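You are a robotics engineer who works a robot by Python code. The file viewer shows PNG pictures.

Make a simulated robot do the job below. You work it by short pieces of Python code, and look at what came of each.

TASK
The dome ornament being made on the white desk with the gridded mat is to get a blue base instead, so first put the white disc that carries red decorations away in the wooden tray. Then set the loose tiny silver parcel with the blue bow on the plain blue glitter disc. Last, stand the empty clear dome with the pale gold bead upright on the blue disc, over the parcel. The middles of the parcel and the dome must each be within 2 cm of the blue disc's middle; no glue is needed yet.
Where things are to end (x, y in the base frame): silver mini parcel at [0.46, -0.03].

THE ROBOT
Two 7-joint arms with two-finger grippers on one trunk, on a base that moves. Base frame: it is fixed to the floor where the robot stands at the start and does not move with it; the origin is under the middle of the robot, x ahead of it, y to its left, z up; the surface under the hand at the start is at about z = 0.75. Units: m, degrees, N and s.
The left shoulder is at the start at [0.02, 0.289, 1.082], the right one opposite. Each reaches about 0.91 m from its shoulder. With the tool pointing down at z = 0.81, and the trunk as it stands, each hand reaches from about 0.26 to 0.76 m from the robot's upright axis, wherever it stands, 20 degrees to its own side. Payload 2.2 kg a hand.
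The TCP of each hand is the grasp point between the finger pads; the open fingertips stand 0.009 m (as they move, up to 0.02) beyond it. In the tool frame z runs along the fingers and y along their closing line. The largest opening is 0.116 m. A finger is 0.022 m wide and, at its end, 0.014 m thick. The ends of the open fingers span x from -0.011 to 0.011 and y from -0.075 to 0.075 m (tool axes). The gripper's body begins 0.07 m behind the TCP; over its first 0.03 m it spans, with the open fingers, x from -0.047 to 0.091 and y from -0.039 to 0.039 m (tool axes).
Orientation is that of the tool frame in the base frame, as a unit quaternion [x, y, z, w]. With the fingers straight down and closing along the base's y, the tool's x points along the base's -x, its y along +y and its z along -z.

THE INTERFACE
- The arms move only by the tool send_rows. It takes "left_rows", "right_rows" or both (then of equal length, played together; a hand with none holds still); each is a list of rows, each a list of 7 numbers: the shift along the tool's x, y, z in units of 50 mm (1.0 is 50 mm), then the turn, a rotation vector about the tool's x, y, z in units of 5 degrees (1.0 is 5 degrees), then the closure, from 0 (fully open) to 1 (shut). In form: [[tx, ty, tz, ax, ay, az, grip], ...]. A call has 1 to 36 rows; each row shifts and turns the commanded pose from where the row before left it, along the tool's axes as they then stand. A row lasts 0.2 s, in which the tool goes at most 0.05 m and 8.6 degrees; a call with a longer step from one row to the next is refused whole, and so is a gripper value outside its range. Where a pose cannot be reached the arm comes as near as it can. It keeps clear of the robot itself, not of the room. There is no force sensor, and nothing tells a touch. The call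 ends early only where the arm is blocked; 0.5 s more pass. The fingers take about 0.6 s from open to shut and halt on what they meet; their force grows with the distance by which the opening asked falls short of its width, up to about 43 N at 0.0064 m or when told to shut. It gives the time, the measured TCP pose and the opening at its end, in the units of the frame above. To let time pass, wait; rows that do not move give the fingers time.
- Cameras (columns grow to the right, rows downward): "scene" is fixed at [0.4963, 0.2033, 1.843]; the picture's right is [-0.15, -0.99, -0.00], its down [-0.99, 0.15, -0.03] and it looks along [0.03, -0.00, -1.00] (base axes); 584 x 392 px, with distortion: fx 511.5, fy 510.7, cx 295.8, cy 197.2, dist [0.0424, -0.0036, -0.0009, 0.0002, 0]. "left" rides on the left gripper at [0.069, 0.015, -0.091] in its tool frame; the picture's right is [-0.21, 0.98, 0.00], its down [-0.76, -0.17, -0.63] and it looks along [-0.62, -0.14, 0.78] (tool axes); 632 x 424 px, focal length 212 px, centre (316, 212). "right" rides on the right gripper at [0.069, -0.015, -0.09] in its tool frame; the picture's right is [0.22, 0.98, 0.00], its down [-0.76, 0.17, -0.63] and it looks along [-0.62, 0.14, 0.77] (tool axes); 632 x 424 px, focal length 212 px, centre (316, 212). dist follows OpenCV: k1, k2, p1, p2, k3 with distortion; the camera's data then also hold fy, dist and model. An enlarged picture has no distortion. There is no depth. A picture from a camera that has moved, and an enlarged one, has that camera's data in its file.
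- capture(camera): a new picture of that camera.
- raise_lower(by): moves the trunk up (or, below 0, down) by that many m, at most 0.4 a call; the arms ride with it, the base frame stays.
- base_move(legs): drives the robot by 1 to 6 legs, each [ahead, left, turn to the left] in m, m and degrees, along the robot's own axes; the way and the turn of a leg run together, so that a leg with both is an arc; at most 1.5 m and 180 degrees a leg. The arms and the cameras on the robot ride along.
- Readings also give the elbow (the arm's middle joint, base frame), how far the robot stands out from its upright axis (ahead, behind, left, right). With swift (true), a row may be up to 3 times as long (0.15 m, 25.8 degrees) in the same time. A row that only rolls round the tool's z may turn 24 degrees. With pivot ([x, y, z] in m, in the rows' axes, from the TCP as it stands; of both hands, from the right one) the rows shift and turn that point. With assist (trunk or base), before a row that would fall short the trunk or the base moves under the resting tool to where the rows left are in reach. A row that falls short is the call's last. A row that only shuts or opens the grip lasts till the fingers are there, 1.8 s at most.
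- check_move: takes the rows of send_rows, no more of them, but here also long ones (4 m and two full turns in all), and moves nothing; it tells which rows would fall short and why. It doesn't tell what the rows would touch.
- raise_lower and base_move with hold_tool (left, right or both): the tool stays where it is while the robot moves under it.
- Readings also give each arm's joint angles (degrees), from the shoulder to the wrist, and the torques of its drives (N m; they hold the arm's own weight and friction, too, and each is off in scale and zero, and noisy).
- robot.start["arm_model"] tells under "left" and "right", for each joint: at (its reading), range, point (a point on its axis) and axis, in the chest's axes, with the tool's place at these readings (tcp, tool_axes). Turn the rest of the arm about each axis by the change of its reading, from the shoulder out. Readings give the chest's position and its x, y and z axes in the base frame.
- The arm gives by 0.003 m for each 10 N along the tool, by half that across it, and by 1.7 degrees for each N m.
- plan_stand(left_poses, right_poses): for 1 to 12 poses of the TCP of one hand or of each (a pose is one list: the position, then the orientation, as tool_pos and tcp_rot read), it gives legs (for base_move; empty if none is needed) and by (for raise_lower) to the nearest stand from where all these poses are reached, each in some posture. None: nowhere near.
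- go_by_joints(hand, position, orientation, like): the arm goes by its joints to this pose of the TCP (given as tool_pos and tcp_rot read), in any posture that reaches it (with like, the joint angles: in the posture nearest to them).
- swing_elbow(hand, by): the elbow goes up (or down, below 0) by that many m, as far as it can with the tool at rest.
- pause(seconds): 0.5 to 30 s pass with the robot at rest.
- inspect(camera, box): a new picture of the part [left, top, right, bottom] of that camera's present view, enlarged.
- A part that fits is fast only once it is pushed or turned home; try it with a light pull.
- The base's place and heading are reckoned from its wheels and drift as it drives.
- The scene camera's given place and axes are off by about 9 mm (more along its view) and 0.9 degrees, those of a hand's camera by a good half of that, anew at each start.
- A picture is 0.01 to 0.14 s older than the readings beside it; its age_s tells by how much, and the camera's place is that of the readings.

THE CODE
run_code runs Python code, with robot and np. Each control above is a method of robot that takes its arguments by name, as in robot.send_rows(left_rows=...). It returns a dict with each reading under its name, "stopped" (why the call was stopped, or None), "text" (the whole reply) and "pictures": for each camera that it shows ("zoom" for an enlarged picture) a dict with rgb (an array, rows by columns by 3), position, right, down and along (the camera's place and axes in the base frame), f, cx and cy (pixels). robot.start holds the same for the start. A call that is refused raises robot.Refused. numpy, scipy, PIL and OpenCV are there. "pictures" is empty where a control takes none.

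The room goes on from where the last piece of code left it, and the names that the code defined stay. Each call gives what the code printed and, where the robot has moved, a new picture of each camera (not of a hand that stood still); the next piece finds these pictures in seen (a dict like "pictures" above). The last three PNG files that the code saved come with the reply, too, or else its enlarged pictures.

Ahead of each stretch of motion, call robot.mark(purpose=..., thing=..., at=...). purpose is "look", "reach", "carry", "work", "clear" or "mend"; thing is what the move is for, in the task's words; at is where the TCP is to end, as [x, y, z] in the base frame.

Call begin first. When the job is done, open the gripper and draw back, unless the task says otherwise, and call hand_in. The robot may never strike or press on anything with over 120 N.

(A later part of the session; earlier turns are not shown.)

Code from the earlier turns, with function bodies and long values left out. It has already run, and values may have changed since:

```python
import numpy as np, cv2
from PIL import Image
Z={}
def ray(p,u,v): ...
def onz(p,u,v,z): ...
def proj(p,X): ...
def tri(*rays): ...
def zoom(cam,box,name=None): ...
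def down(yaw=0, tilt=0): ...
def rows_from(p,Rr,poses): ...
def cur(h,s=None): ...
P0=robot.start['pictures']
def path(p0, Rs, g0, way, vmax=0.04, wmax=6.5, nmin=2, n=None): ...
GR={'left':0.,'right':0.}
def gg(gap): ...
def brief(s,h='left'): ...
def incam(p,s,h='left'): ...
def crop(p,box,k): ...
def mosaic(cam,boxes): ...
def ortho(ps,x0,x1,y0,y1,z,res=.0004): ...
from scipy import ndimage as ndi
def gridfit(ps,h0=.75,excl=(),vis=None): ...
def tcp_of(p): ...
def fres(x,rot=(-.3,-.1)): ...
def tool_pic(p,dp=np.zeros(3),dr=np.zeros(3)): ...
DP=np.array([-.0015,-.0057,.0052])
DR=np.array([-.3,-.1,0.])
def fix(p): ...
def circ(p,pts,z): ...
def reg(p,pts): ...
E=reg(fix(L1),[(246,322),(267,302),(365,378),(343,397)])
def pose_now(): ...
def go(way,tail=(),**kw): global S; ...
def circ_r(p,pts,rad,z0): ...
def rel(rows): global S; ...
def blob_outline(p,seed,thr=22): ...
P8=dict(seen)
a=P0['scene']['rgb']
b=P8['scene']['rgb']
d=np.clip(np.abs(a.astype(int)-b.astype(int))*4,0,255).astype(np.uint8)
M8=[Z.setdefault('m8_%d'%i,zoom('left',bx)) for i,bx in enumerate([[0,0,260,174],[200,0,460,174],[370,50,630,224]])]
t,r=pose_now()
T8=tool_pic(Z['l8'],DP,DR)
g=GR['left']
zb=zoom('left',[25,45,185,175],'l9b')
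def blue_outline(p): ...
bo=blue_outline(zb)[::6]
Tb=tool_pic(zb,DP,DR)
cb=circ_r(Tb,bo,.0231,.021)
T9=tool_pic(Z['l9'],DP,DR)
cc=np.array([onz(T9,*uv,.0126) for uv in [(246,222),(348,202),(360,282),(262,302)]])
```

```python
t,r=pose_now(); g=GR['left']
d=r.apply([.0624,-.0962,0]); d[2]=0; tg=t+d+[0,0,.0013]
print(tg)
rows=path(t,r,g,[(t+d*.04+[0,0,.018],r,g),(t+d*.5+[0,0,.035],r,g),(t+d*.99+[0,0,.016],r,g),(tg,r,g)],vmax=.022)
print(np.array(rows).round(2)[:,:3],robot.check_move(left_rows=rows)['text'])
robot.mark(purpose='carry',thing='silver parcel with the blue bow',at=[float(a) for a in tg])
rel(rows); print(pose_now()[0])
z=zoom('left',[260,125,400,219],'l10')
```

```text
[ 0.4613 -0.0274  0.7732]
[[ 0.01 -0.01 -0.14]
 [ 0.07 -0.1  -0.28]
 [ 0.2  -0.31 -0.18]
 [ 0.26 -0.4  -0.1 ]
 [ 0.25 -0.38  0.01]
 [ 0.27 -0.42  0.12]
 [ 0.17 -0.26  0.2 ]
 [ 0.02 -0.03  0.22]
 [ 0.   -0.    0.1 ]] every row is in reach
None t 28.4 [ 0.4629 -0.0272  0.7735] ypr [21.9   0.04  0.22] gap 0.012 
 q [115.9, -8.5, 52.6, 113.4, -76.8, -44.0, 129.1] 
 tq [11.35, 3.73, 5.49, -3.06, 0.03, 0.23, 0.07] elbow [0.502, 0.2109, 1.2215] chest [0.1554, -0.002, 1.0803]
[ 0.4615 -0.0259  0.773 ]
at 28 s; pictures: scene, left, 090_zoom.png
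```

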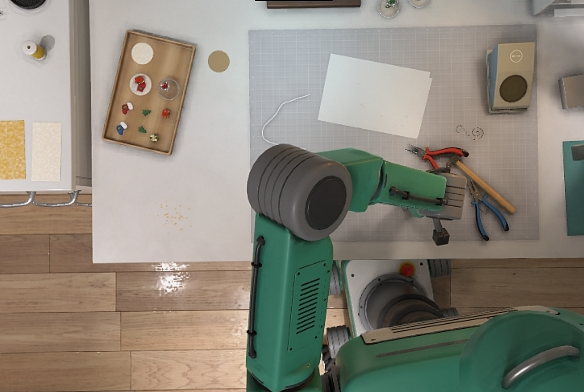

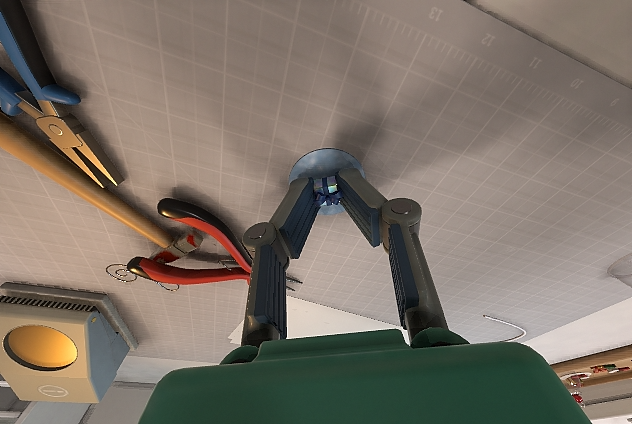

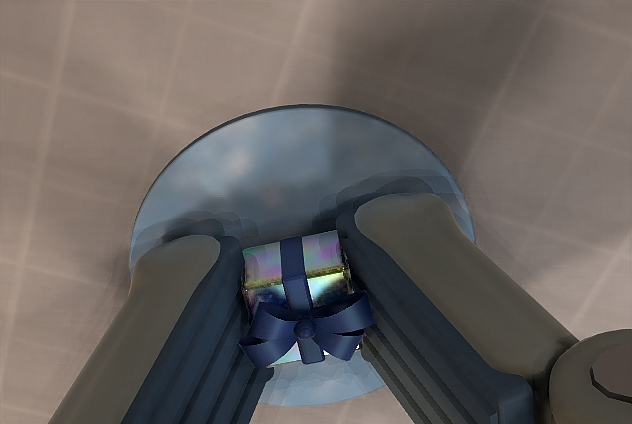

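```python
T10=tool_pic(Z['l10'],DP,DR)
print('blue in tool',circ_r(T10,[(131,260),(300,106),(476,240),(310,405),(180,152),(430,153),(370,393)],.023,.022)*1000)
Dm=fix(Z['l8_dome'])
ringo=[(104,230),(130,268),(335,73),(200,117),(400,108),(260,88),(150,163)]
cD,rD=circ(Dm,ringo,.7503); print(cD,rD)
ax=(cD,np.array([0,0,1.]))
for n,uv in [('sil',(440,135)),('sil',(462,165)),('sil',(472,205)),('sil',(467,240)),('sil',(170,291)),('sil',(220,315)),('sil',(270,325)),('sil',(305,328)),('bead',(435,320)),('loop',(486,360)),('looptop',(515,370))]:
    o,d=ray(Dm,*uv); s=((cD-o)[:2]@d[:2])/(d[:2]@d[:2]); X=o+s*d; print(n,uv,'r',round(1000*np.linalg.norm((X-cD)[:2]),1),'h',round(1000*(X[2]-.7493),1))
im=Z['l8_dome']['rgb'].copy()
for h,rr_ in [(1,22.2),(6,22.2),(12,22),(18,20),(24,16.5)]:
    pts=np.array([proj(Dm,[cD[0]+rr_/1000*np.cos(a),cD[1]+rr_/1000*np.sin(a),.7493+h/1000]) for a in np.linspace(0,6.283,90)])
    cv2.polylines(im,[(pts*16).astype(np.int32)],True,(0,255,0),1,cv2.LINE_AA,4)
Image.fromarray(im).resize((1264,848),Image.BICUBIC).save('d.png')
```

```text
blue in tool [-0.7058  1.5746 22.4885]
[0.4949 0.2523 0.7503] 0.02256969011030884
sil (440, 135) r 20.4 h 13.5
sil (462, 165) r 18.4 h 19.2
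sil (472, 205) r 14.8 h 24.9
sil (467, 240) r 10.7 h 28.7
sil (170, 291) r 20.6 h 11.5
sil (220, 315) r 18.1 h 19.8
sil (270, 325) r 14.3 h 25.3
sil (305, 328) r 11.4 h 28.3
bead (435, 320) r 0.1 h 36.3
loop (486, 360) r 0.1 h 44.4
looptop (515, 370) r 1.0 h 47.2
at 28 s; pictures: d.png
```

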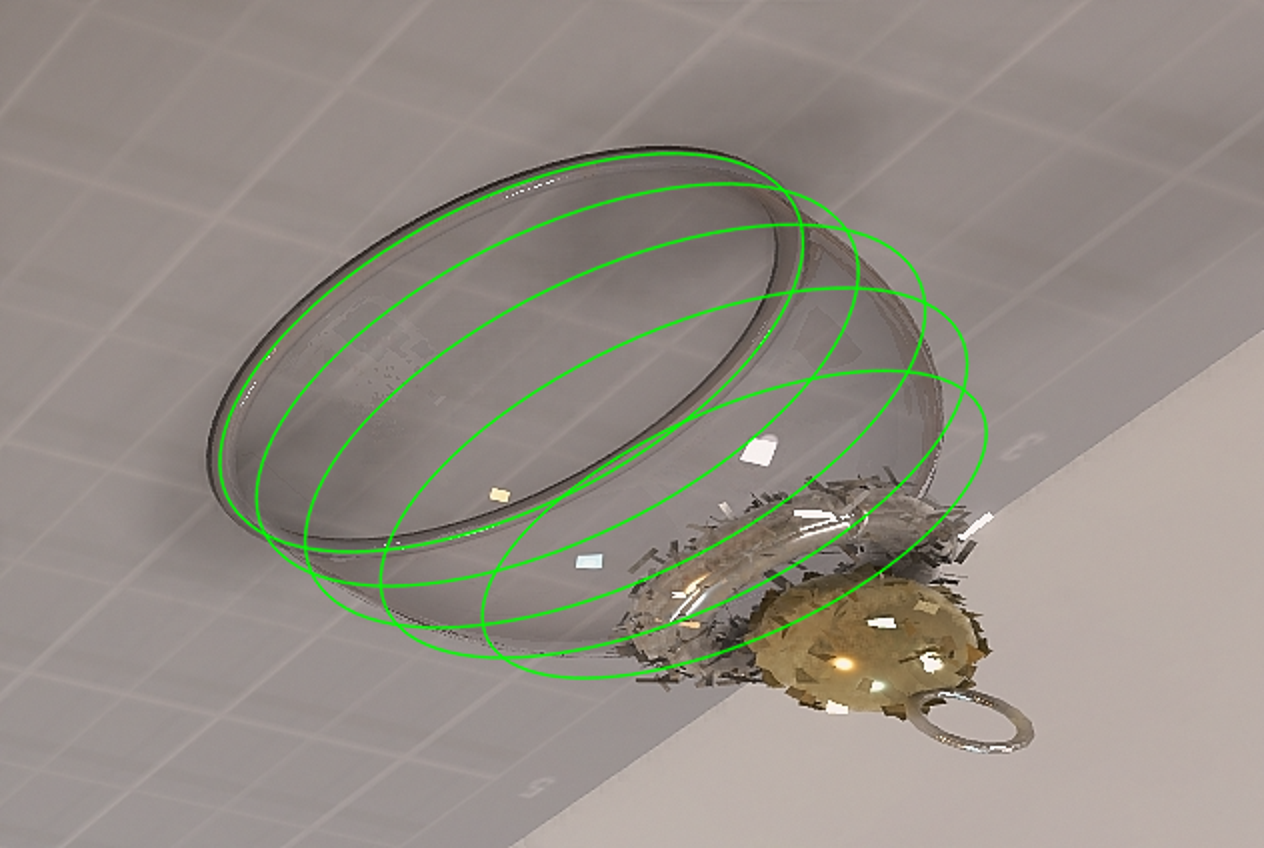

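```python
t,r=pose_now()
rows1=[[0,0,0,0,0,0,gg(.019)],[0,0,-.12,0,0,0,gg(.024)],[0,0,-.45,0,0,0,gg(.03)]]
t1=t+r.apply([0,0,-.57*.05]); g=gg(.064)
rows2=path(t1,r,gg(.03),[([.467,.01,.84],down(18),gg(.04)),([.492,.225,.848],down(2),g),([.495,.251,.82],down(0),g)])
print(len(rows2),robot.check_move(left_rows=rows1+rows2)['text'])
robot.mark(purpose='clear',thing='silver parcel with the blue bow',at=[float(a) for a in t1])
rel(rows1)
robot.mark(purpose='reach',thing='clear dome with the pale gold bead',at=[.495,.251,.82])
rel(rows2); print(pose_now()[0])
z=zoom('left',[240,90,420,211],'l11'); z=zoom('scene',[388,180,436,214],'s_b2')
```

```text
10 every row is in reach
None t 30.1 [ 0.461  -0.026   0.8033] ypr [21.79 -0.29  0.29] gap 0.028 
 q [118.7, -6.4, 55.7, 114.9, -74.1, -46.6, 127.6] 
 tq [11.07, 4.0, 5.64, -3.63, 0.07, 0.11, 0.07] elbow [0.4943, 0.2218, 1.2357] chest [0.1558, -0.0013, 1.0792]
None t 32.7 [0.4947 0.2492 0.8175] ypr [ 0.11 -0.11  0.11] gap 0.0621 
 q [127.5, 38.1, 35.3, 135.1, -88.0, -50.0, 82.1] 
 tq [10.77, -5.36, 5.59, -1.01, 0.04, 0.13, 0.12] elbow [0.423, 0.4995, 1.2413] chest [0.1554, 0.0011, 1.0813]
[0.4942 0.2506 0.8176]
at 33 s; pictures: scene, left, 097_zoom.png, 098_zoom.png
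```

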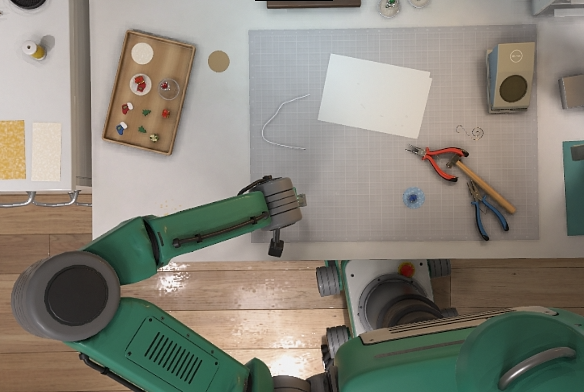

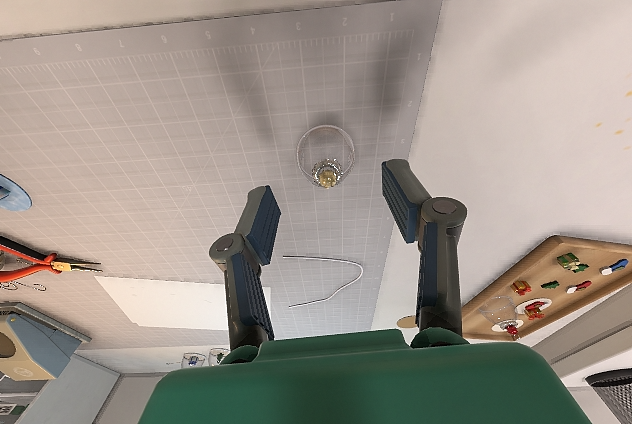

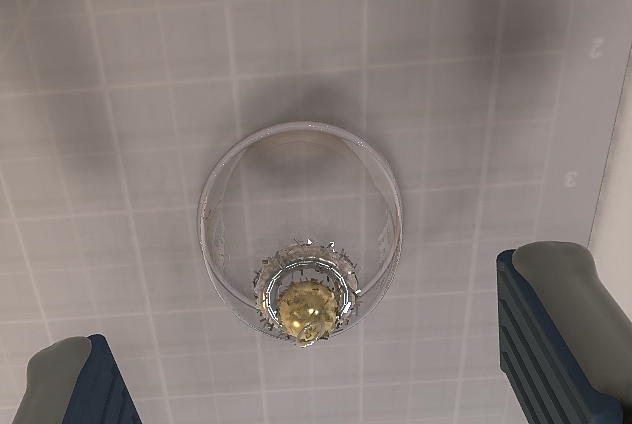

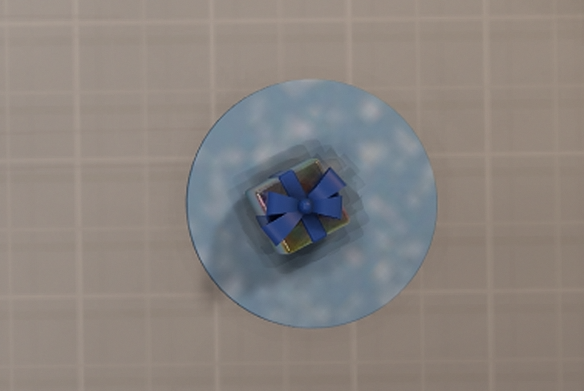

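```python
sb=Z['s_b2']; b_now=circ(sb,[(187,203),(437,203),(312,80),(312,328)],.7505)[0]; b_old=onz(Z['mid'],379,307,.7505)
print('disc shift',b_now-b_old,'parcel-disc',onz(sb,305,205,.7625)-b_now)
t,r=pose_now(); T11=tool_pic(Z['l11'],DP,DR)
ring=[(197,225),(305,121),(403,215),(222,158),(375,148),(260,131),(345,128),(212,280)]
zz=t[2]-.7503
print(circ(T11,ring,zz), circ_r(T11,ring,.0225,zz))
print('bead',onz(T11,307,311,t[2]-.7856),'tri',tri(ray(fix(Z['l11']),307,311),ray(Dm,435,320)))
for z in (.015,.017): print([(onz(T11,*uv,z)[:2]*1000).round(1) for uv in [(104,336),(497,256),(500,368)]])
Mx=[zoom('left',bx) for bx in ([0,20,280,207],[200,20,420,167])]
print(gridfit([fix(p) for p in Mx],excl=[((.495,.2517),.05),((.463,-.027),.035)]))
```

```text
disc shift [ 0.0011 -0.0034  0.    ] parcel-disc [0.0001 0.0041 0.012 ]
(array([-0.002 ,  0.0022,  0.0673]), np.float64(0.02285837645470953)) [-0.0009  0.0023  0.0649]
bead [-0.0017  0.0021  0.032 ] tri (array([0.4954, 0.2529, 0.7855]), [0.0004386447994852665, 0.00043864479948517237])
[array([ 10.8, -29.3]), array([11.4, 32.3]), array([-9.2, 32.3])]
[array([  9.7, -30. ]), array([10.3, 32.8]), array([-10.8,  32.8])]
(array([  9.5647,  67.2769, -58.2992,  -8.1962]), np.float64(-3.833849795148479), 137640)
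at 33 s; pictures: 101_zoom.png, 102_zoom.png
```

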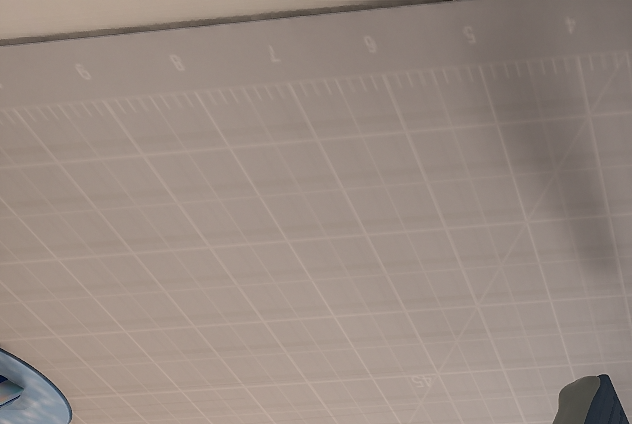

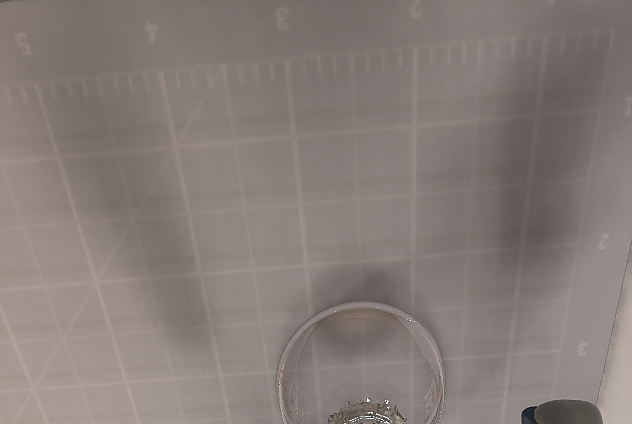

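```python
Tm=tool_pic(Mx[0],DP,DR)
g_=Mx[0]['rgb'].astype(float).mean(2); rid=ndi.gaussian_filter(g_,1)-ndi.gaussian_filter(g_,5)
vv,uu=np.mgrid[150:380,90:560]; w=np.clip(rid[150:380,90:560],-4,4).ravel()
d=((uu.ravel()-Tm['cx'])/Tm['f'])[:,None]*Tm['right']+((vv.ravel()-Tm['cy'])/Tm['f'])[:,None]*Tm['down']+Tm['along']
best=[]
for z in np.arange(.062,.074,.0005):
    X=d[:,:2]*((z-Tm['position'][2])/d[:,2:3]); s=0
    for th in np.radians(np.arange(7.6,9,.2)):
        v=(-X[:,0]*np.sin(th)+X[:,1]*np.cos(th))/.0254
        s=max(s,sum(abs((w*np.exp(2j*np.pi*k*v)).sum()) for k in (1,2,3,4)))
    best.append((round(z,4),int(s)))
print(best)
```

```text
[(np.float64(0.062), 17196), (np.float64(0.0625), 21371), (np.float64(0.063), 26542), (np.float64(0.0635), 32154), (np.float64(0.064), 38004), (np.float64(0.0645), 43909), (np.float64(0.065), 49676), (np.float64(0.0655), 55107), (np.float64(0.066), 60004), (np.float64(0.0665), 64186), (np.float64(0.067), 67493), (np.float64(0.0675), 69825), (np.float64(0.068), 71110), (np.float64(0.0685), 71255), (np.float64(0.069), 70251), (np.float64(0.0695), 68203), (np.float64(0.07), 65121), (np.float64(0.0705), 61111), (np.float64(0.071), 56348), (np.float64(0.0715), 50992), (np.float64(0.072), 45203), (np.float64(0.0725), 39179), (np.float64(0.073), 33119), (np.float64(0.0735), 27213)]
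at 33 s; pictures: none, as the robot has not moved
```

```python
robot.mark(purpose='reach',thing='clear dome with the pale gold bead',at=[.4957,.2514,.7733])
g=GR['left']
rel([[-.014,.008,.25,0,0,0,g],[-.014,.008,.36,0,0,0,g],[0,0,.2,0,0,0,gg(.06)],[0,0,.076,0,0,0,gg(.055)],[0,0,0,0,0,0,gg(.047)],[0,0,0,0,0,0,gg(.0395)]])
print(pose_now()[0])
z=zoom('left',[240,130,420,251],'l12')
```

```text
None t 35.1 [0.4981 0.2503 0.7747] ypr [ 0.23 -0.34  0.  ] gap 0.0399 
 q [121.3, 36.1, 33.5, 132.9, -95.8, -46.8, 86.7] 
 tq [10.63, -4.59, 5.15, -0.11, -0.1, 0.2, 0.12] elbow [0.4455, 0.4893, 1.2147] chest [0.1552, 0.0016, 1.0783]
[0.4972 0.2504 0.7727]
at 35 s; pictures: scene, left, 105_zoom.png
```

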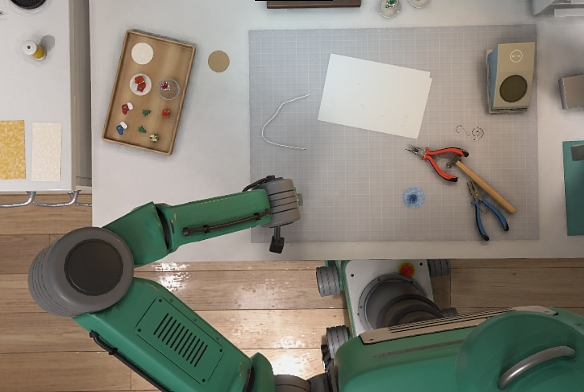

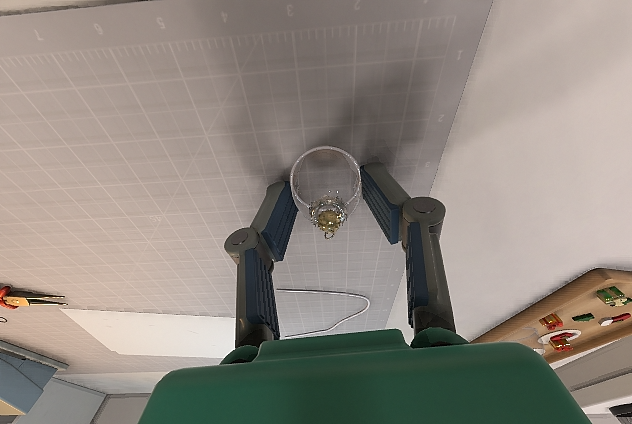

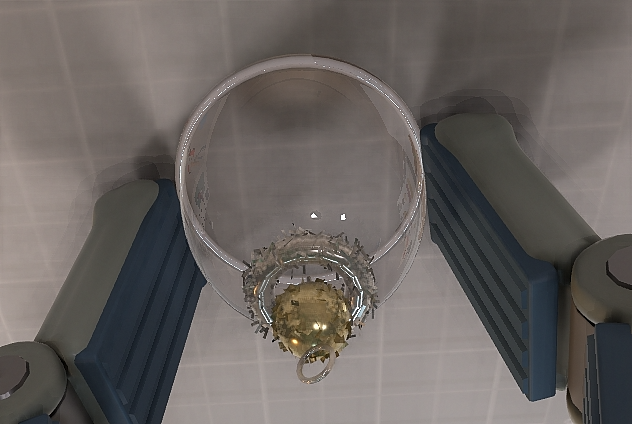

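```python
T12=tool_pic(Z['l12'],DP,DR)
for z in (.016,.0175): print([(onz(T12,*uv,z)[:2]*1000).round(1) for uv in [(171,184),(208,282),(421,130),(431,238)]])
ring=[(176,165),(305,55),(422,140),(205,100),(385,78),(250,66),(350,61),(190,232)]
print(circ(T12,ring,.0228),circ_r(T12,ring,.0228,.023))
print('bead',onz(T12,313,320,.0238-.0363))
z=zoom('left',[270,165,320,225],'l12a');z=zoom('left',[345,150,395,210],'l12b')
```

```text
[array([ 10. , -18.5]), array([-10.6, -18. ]), array([10.9, 21.2]), array([-9.6, 21.2])]
[array([  9.2, -18.9]), array([-11.8, -18.4]), array([10.1, 21.4]), array([-10.7,  21.3])]
(array([0.0022, 0.0013, 0.0228]), np.float64(0.02156774611650825)) [-0.0015  0.0009  0.029 ]
bead [ 0.002   0.0015 -0.0125]
at 35 s; pictures: 107_zoom.png, 108_zoom.png
```

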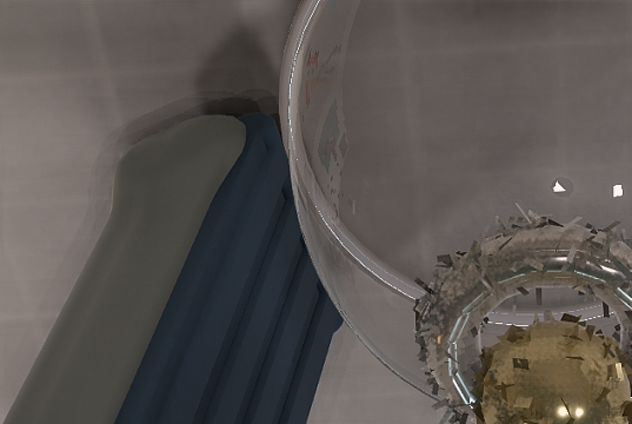

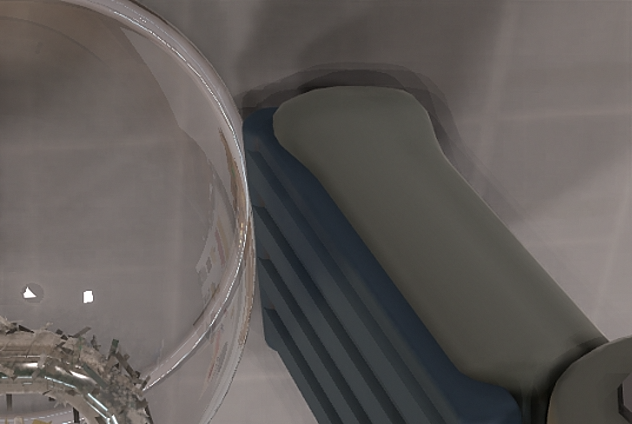

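```python
t,r=pose_now(); g=GR['left']; zpick=t[2]
tg=np.array([.4645,-.0285,t[2]+.028])
rows=path(t,r,g,[(t+[0,-.003,.02],r,g),([.488,.19,t[2]+.05],r,g),([.467,.0,t[2]+.048],r,g),(tg,r,g)],vmax=.032)
print(len(rows),robot.check_move(left_rows=rows)['text'])
robot.mark(purpose='carry',thing='clear dome with the pale gold bead',at=[.4645,-.0285,.774])
rel(rows); print(pose_now()[0])
z=zoom('left',[240,100,420,221],'l13')
```

```text
12 every row is in reach
None t 38.0 [ 0.4613 -0.0275  0.801 ] ypr [ 0.23 -0.34  0.  ] gap 0.0399 
 q [115.3, -4.5, 58.0, 114.8, -77.7, -50.3, 107.7] 
 tq [11.28, 3.7, 5.99, -2.92, 0.01, 0.25, 0.06] elbow [0.5054, 0.235, 1.2222] chest [0.1565, -0.0023, 1.0812]
[ 0.4616 -0.0273  0.8016]
at 38 s; pictures: scene, left, 113_zoom.png
```

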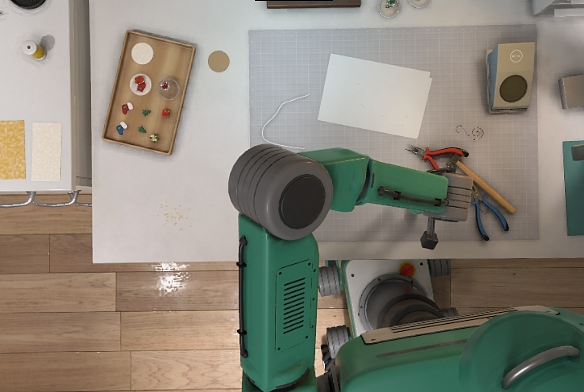

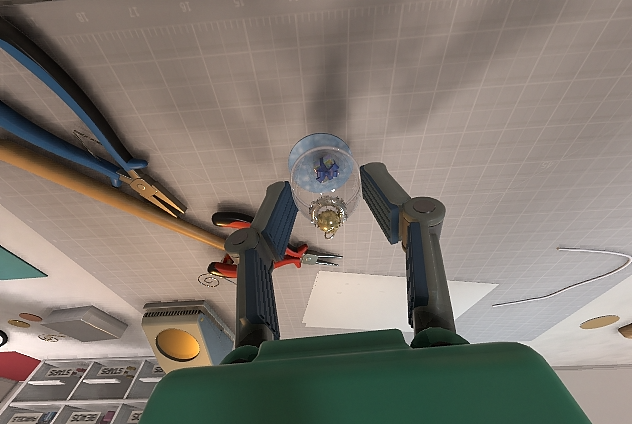

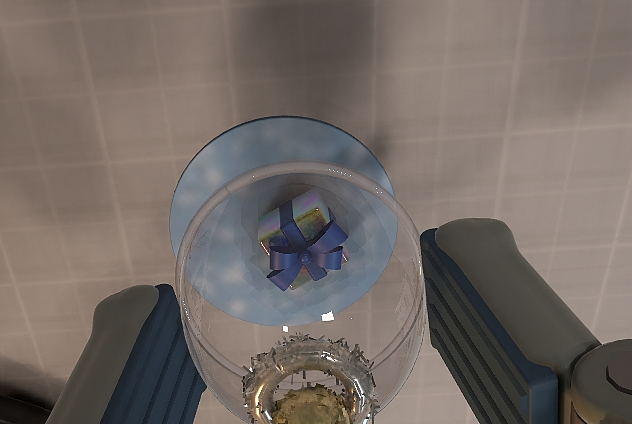

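```python
T13=tool_pic(Z['l13'],DP,DR); t,r=pose_now()
disc=[(170,225),(285,117),(396,215),(215,140),(355,138),(280,325),(205,298),(360,296)]
cb=circ_r(T13,disc,.023,.05); print('disc',cb*1000,circ(T13,disc,t[2]-.7505))
print('knot',onz(T13,305,258,cb[2]-.012)*1000)
ring=[(176,272),(305,161),(422,246),(205,206),(385,184),(250,172),(350,167)]
print('ring',circ(T13,ring,.0228))
print('ring12',circ(T12,[(176,165),(305,55),(422,140),(205,100),(385,78),(250,66),(350,61)],.0228))
```

```text
disc [-1.9918 -1.9229 51.8648] (array([-0.0016, -0.0019,  0.0511]), np.float64(0.022875618745726866))
knot [-2.3671  1.994  39.8648]
ring (array([0.0031, 0.0016, 0.0228]), np.float64(0.020788859913193982))
ring12 (array([0.0032, 0.0016, 0.0228]), np.float64(0.02077459755645248))
at 38 s; pictures: none, as the robot has not moved
```

```python
g=GR['left']
robot.mark(purpose='carry',thing='clear dome with the pale gold bead',at=[.4657,-.0307,.7737])
rel([[-.05,-.04,.12,0,0,0,g],[-.032,-.028,.2,0,0,0,g],[0,0,.16,0,0,0,g],[0,0,.078,0,0,0,g]])
print(pose_now()[0])
z=zoom('left',[240,120,420,241],'l14')
```

```text
None t 39.1 [ 0.4655 -0.0312  0.7752] ypr [ 0.23 -0.34  0.12] gap 0.0399 
 q [113.0, -6.7, 55.2, 112.5, -79.7, -48.2, 108.2] 
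 tq [11.05, 2.59, 5.66, -2.66, 0.05, 0.3, 0.08] elbow [0.5101, 0.2237, 1.204] chest [0.1564, -0.0021, 1.0813]
[ 0.4657 -0.0308  0.7747]
at 39 s; pictures: scene, left, 118_zoom.png
```

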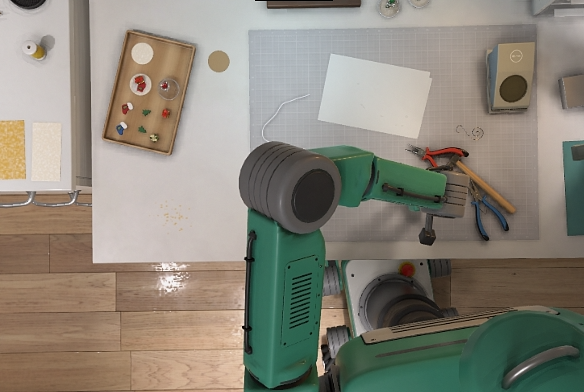

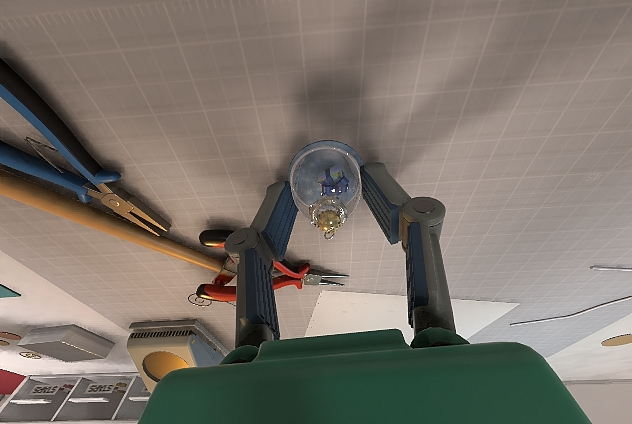

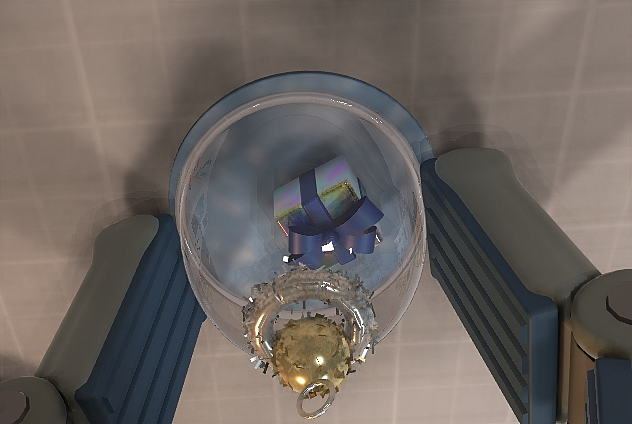

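```python
T14=tool_pic(Z['l14'],DP,DR)
def gridz(p,box,z0,yaw=0):
    Tm=tool_pic(p,DP,DR); g_=p['rgb'].astype(float).mean(2); rid=ndi.gaussian_filter(g_,1)-ndi.gaussian_filter(g_,5)
    l,t_,r_,b=box; vv,uu=np.mgrid[t_:b,l:r_]; w=np.clip(rid[t_:b,l:r_],-3,3).ravel()
    d=((uu.ravel()-Tm['cx'])/Tm['f'])[:,None]*Tm['right']+((vv.ravel()-Tm['cy'])/Tm['f'])[:,None]*Tm['down']+Tm['along']; best=[]
    for z in np.arange(z0-.005,z0+.005,.00025):
        X=d[:,:2]*((z-Tm['position'][2])/d[:,2:3]); s=0
        for th in np.radians(np.arange(7.6,9.2,.2)):
            v=(-X[:,0]*np.sin(th)+X[:,1]*np.cos(th))/.0254
            s=max(s,sum(abs((w*np.exp(2j*np.pi*k*v)).sum()) for k in (1,2,3,4)))
        best.append((s,z))
    return max(best)[1]
zz=zoom('left',[170,40,490,254],'l14g')
print('mat now',gridz(zz,(0,10,632,170),.025),'; zoom now',gridz(Z['l14'],(0,0,632,60),.025),'at pick',gridz(Z['l12'],(0,0,632,45),.024))
disc=[(169,200),(303,71),(431,148),(215,105),(385,92),(184,143)]
print(circ(T14,disc,.024),circ_r(T14,disc,.023,.024))
```

```text
mat now 0.026750000000000006 ; zoom now 0.025250000000000005 at pick 0.027750000000000007
(array([0.0035, 0.0022, 0.024 ]), np.float64(0.022623309411039072)) [0.0025 0.0021 0.0258]
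at 39 s; pictures: 120_zoom.png
```

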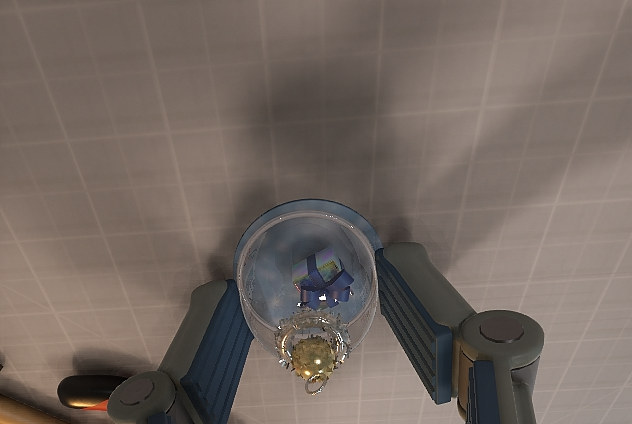

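```python
g=GR['left']; t,r=pose_now()
rel([[0,0,.022,0,0,0,g]])
robot.mark(purpose='clear',thing='clear dome with the pale gold bead',at=[.47,.20,.93])
go_=gg(.066)
rows=[[0,0,0,0,0,0,gg(.05)],[0,0,-.04,0,0,0,gg(.06)]]+path(t,r,gg(.06),[(t+[0,0,.02],r,go_),(t+[0,0,.075],r,go_),([.47,.06,.91],r,gg(.09)),([.48,.22,.94],r,0)],vmax=.036)
print(robot.check_move(left_rows=rows)['text'])
rel(rows)
z=zoom('scene',[388,180,436,214],'s_b3'); z=zoom('right',[445,80,525,135],'r_end'); z=zoom('scene',[90,20,240,165],'tray3')
```

```text
None t 39.3 [ 0.4655 -0.0313  0.7752] ypr [ 0.23 -0.34  0.12] gap 0.0399 
 q [113.0, -6.7, 55.2, 112.5, -79.7, -48.2, 108.2] 
 tq [10.62, 1.53, 5.74, -3.21, 0.0, 0.45, 0.1] elbow [0.5101, 0.2237, 1.204] chest [0.1564, -0.0021, 1.0813]
every row is in reach
None t 43.9 [0.4832 0.2199 0.9413] ypr [-0.   -0.34 -0.23] gap 0.113 
 q [133.5, 44.2, 55.9, 135.9, -69.4, -68.5, 78.5] 
 tq [9.27, -5.52, 6.09, -4.66, 0.03, 0.21, 0.12] elbow [0.3872, 0.5233, 1.2611] chest [0.1563, -0.0, 1.0807]
at 44 s; pictures: scene, left, 125_zoom.png, 126_zoom.png, 127_zoom.png
```

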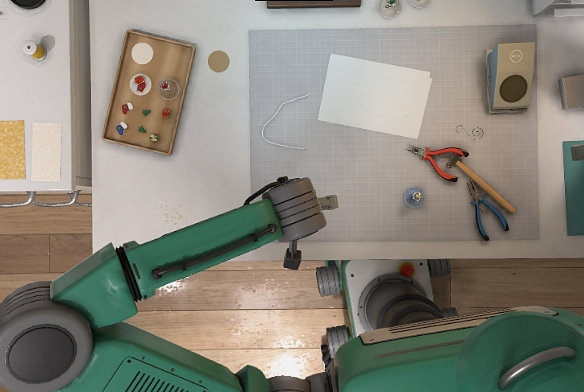

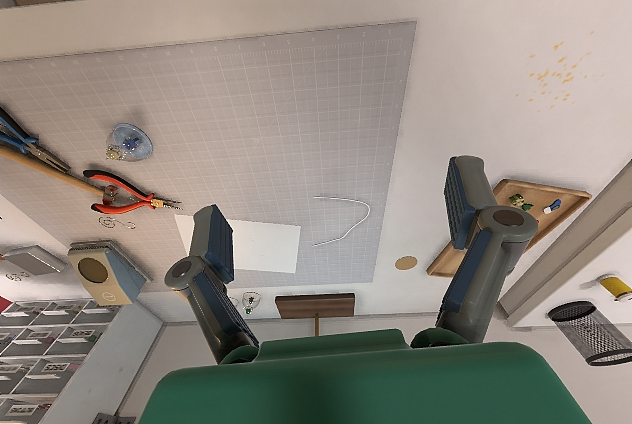

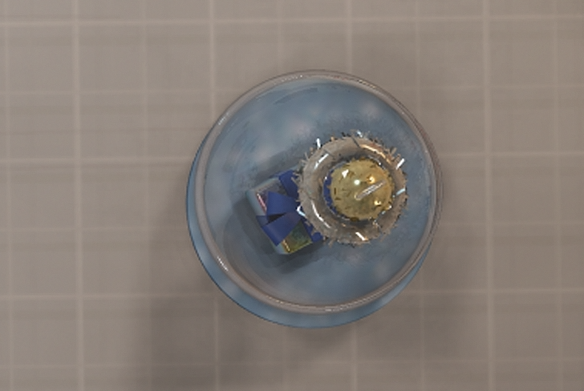

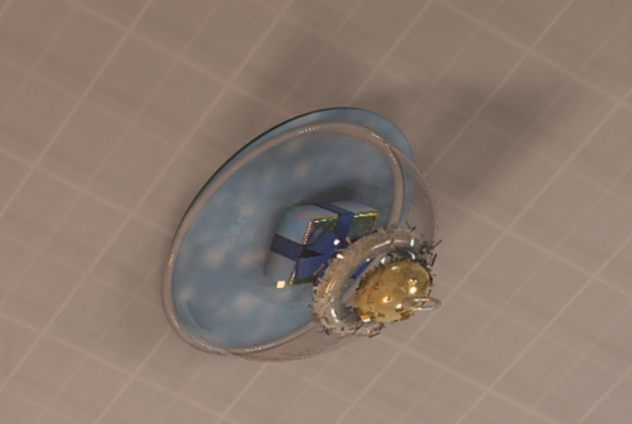

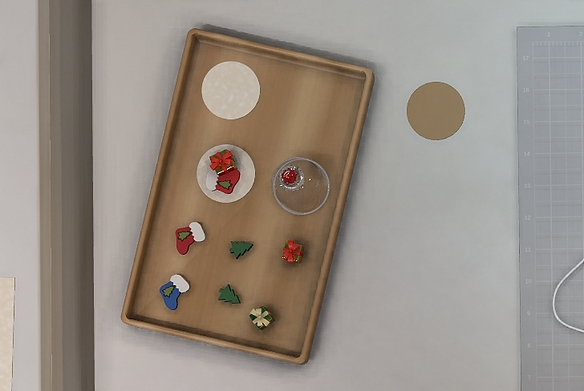

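```python
sb=Z['s_b3']; dc=circ(sb,[(187,203),(312,328),(222,290),(195,160),(390,300)],.7505)[0]
rc=circ(sb,[(196,191),(444,191),(320,69),(320,313)],.7515)[0]; bead=onz(sb,361,188,.7868)
print('dome-disc mm',(rc-dc)[:2]*1000,'bead-rim mm',(bead-rc)[:2]*1000,'parcel-disc mm',(onz(Z['s_b2'],305,205,.7625)-dc)[:2]*1000)
a=P0['scene']['rgb'];b=robot.capture(camera='scene')['pictures']['scene']['rgb']
d=np.clip(np.abs(a.astype(int)-b.astype(int))*4,0,255).astype(np.uint8)
Image.fromarray(d[:270]).resize((1168,540),Image.BICUBIC).save('diff.png')
Image.fromarray(zoom('left',[95,112,165,172])['rgb']).save('end_left.png')
```

```text
dome-disc mm [ 2.1846 -1.8328] bead-rim mm [-0.3304  0.8689] parcel-disc mm [0.1357 3.8562]
at 44 s; pictures: diff.png, end_left.png
```

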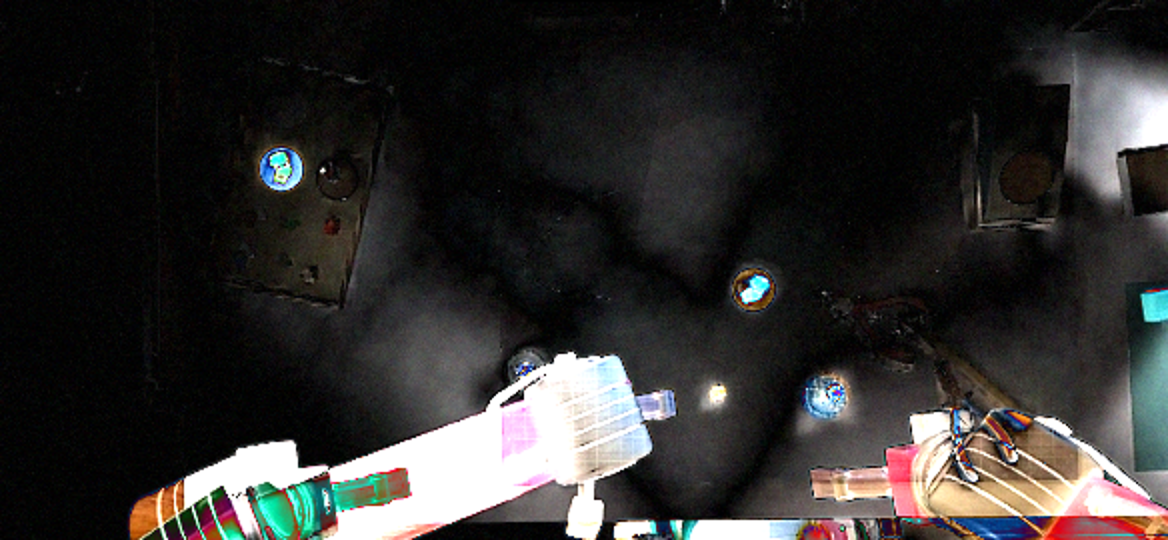

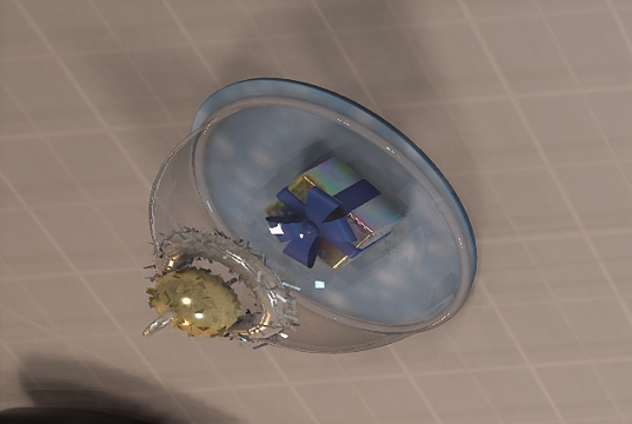

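Request:
hand_in()

```text
Handed in.
```

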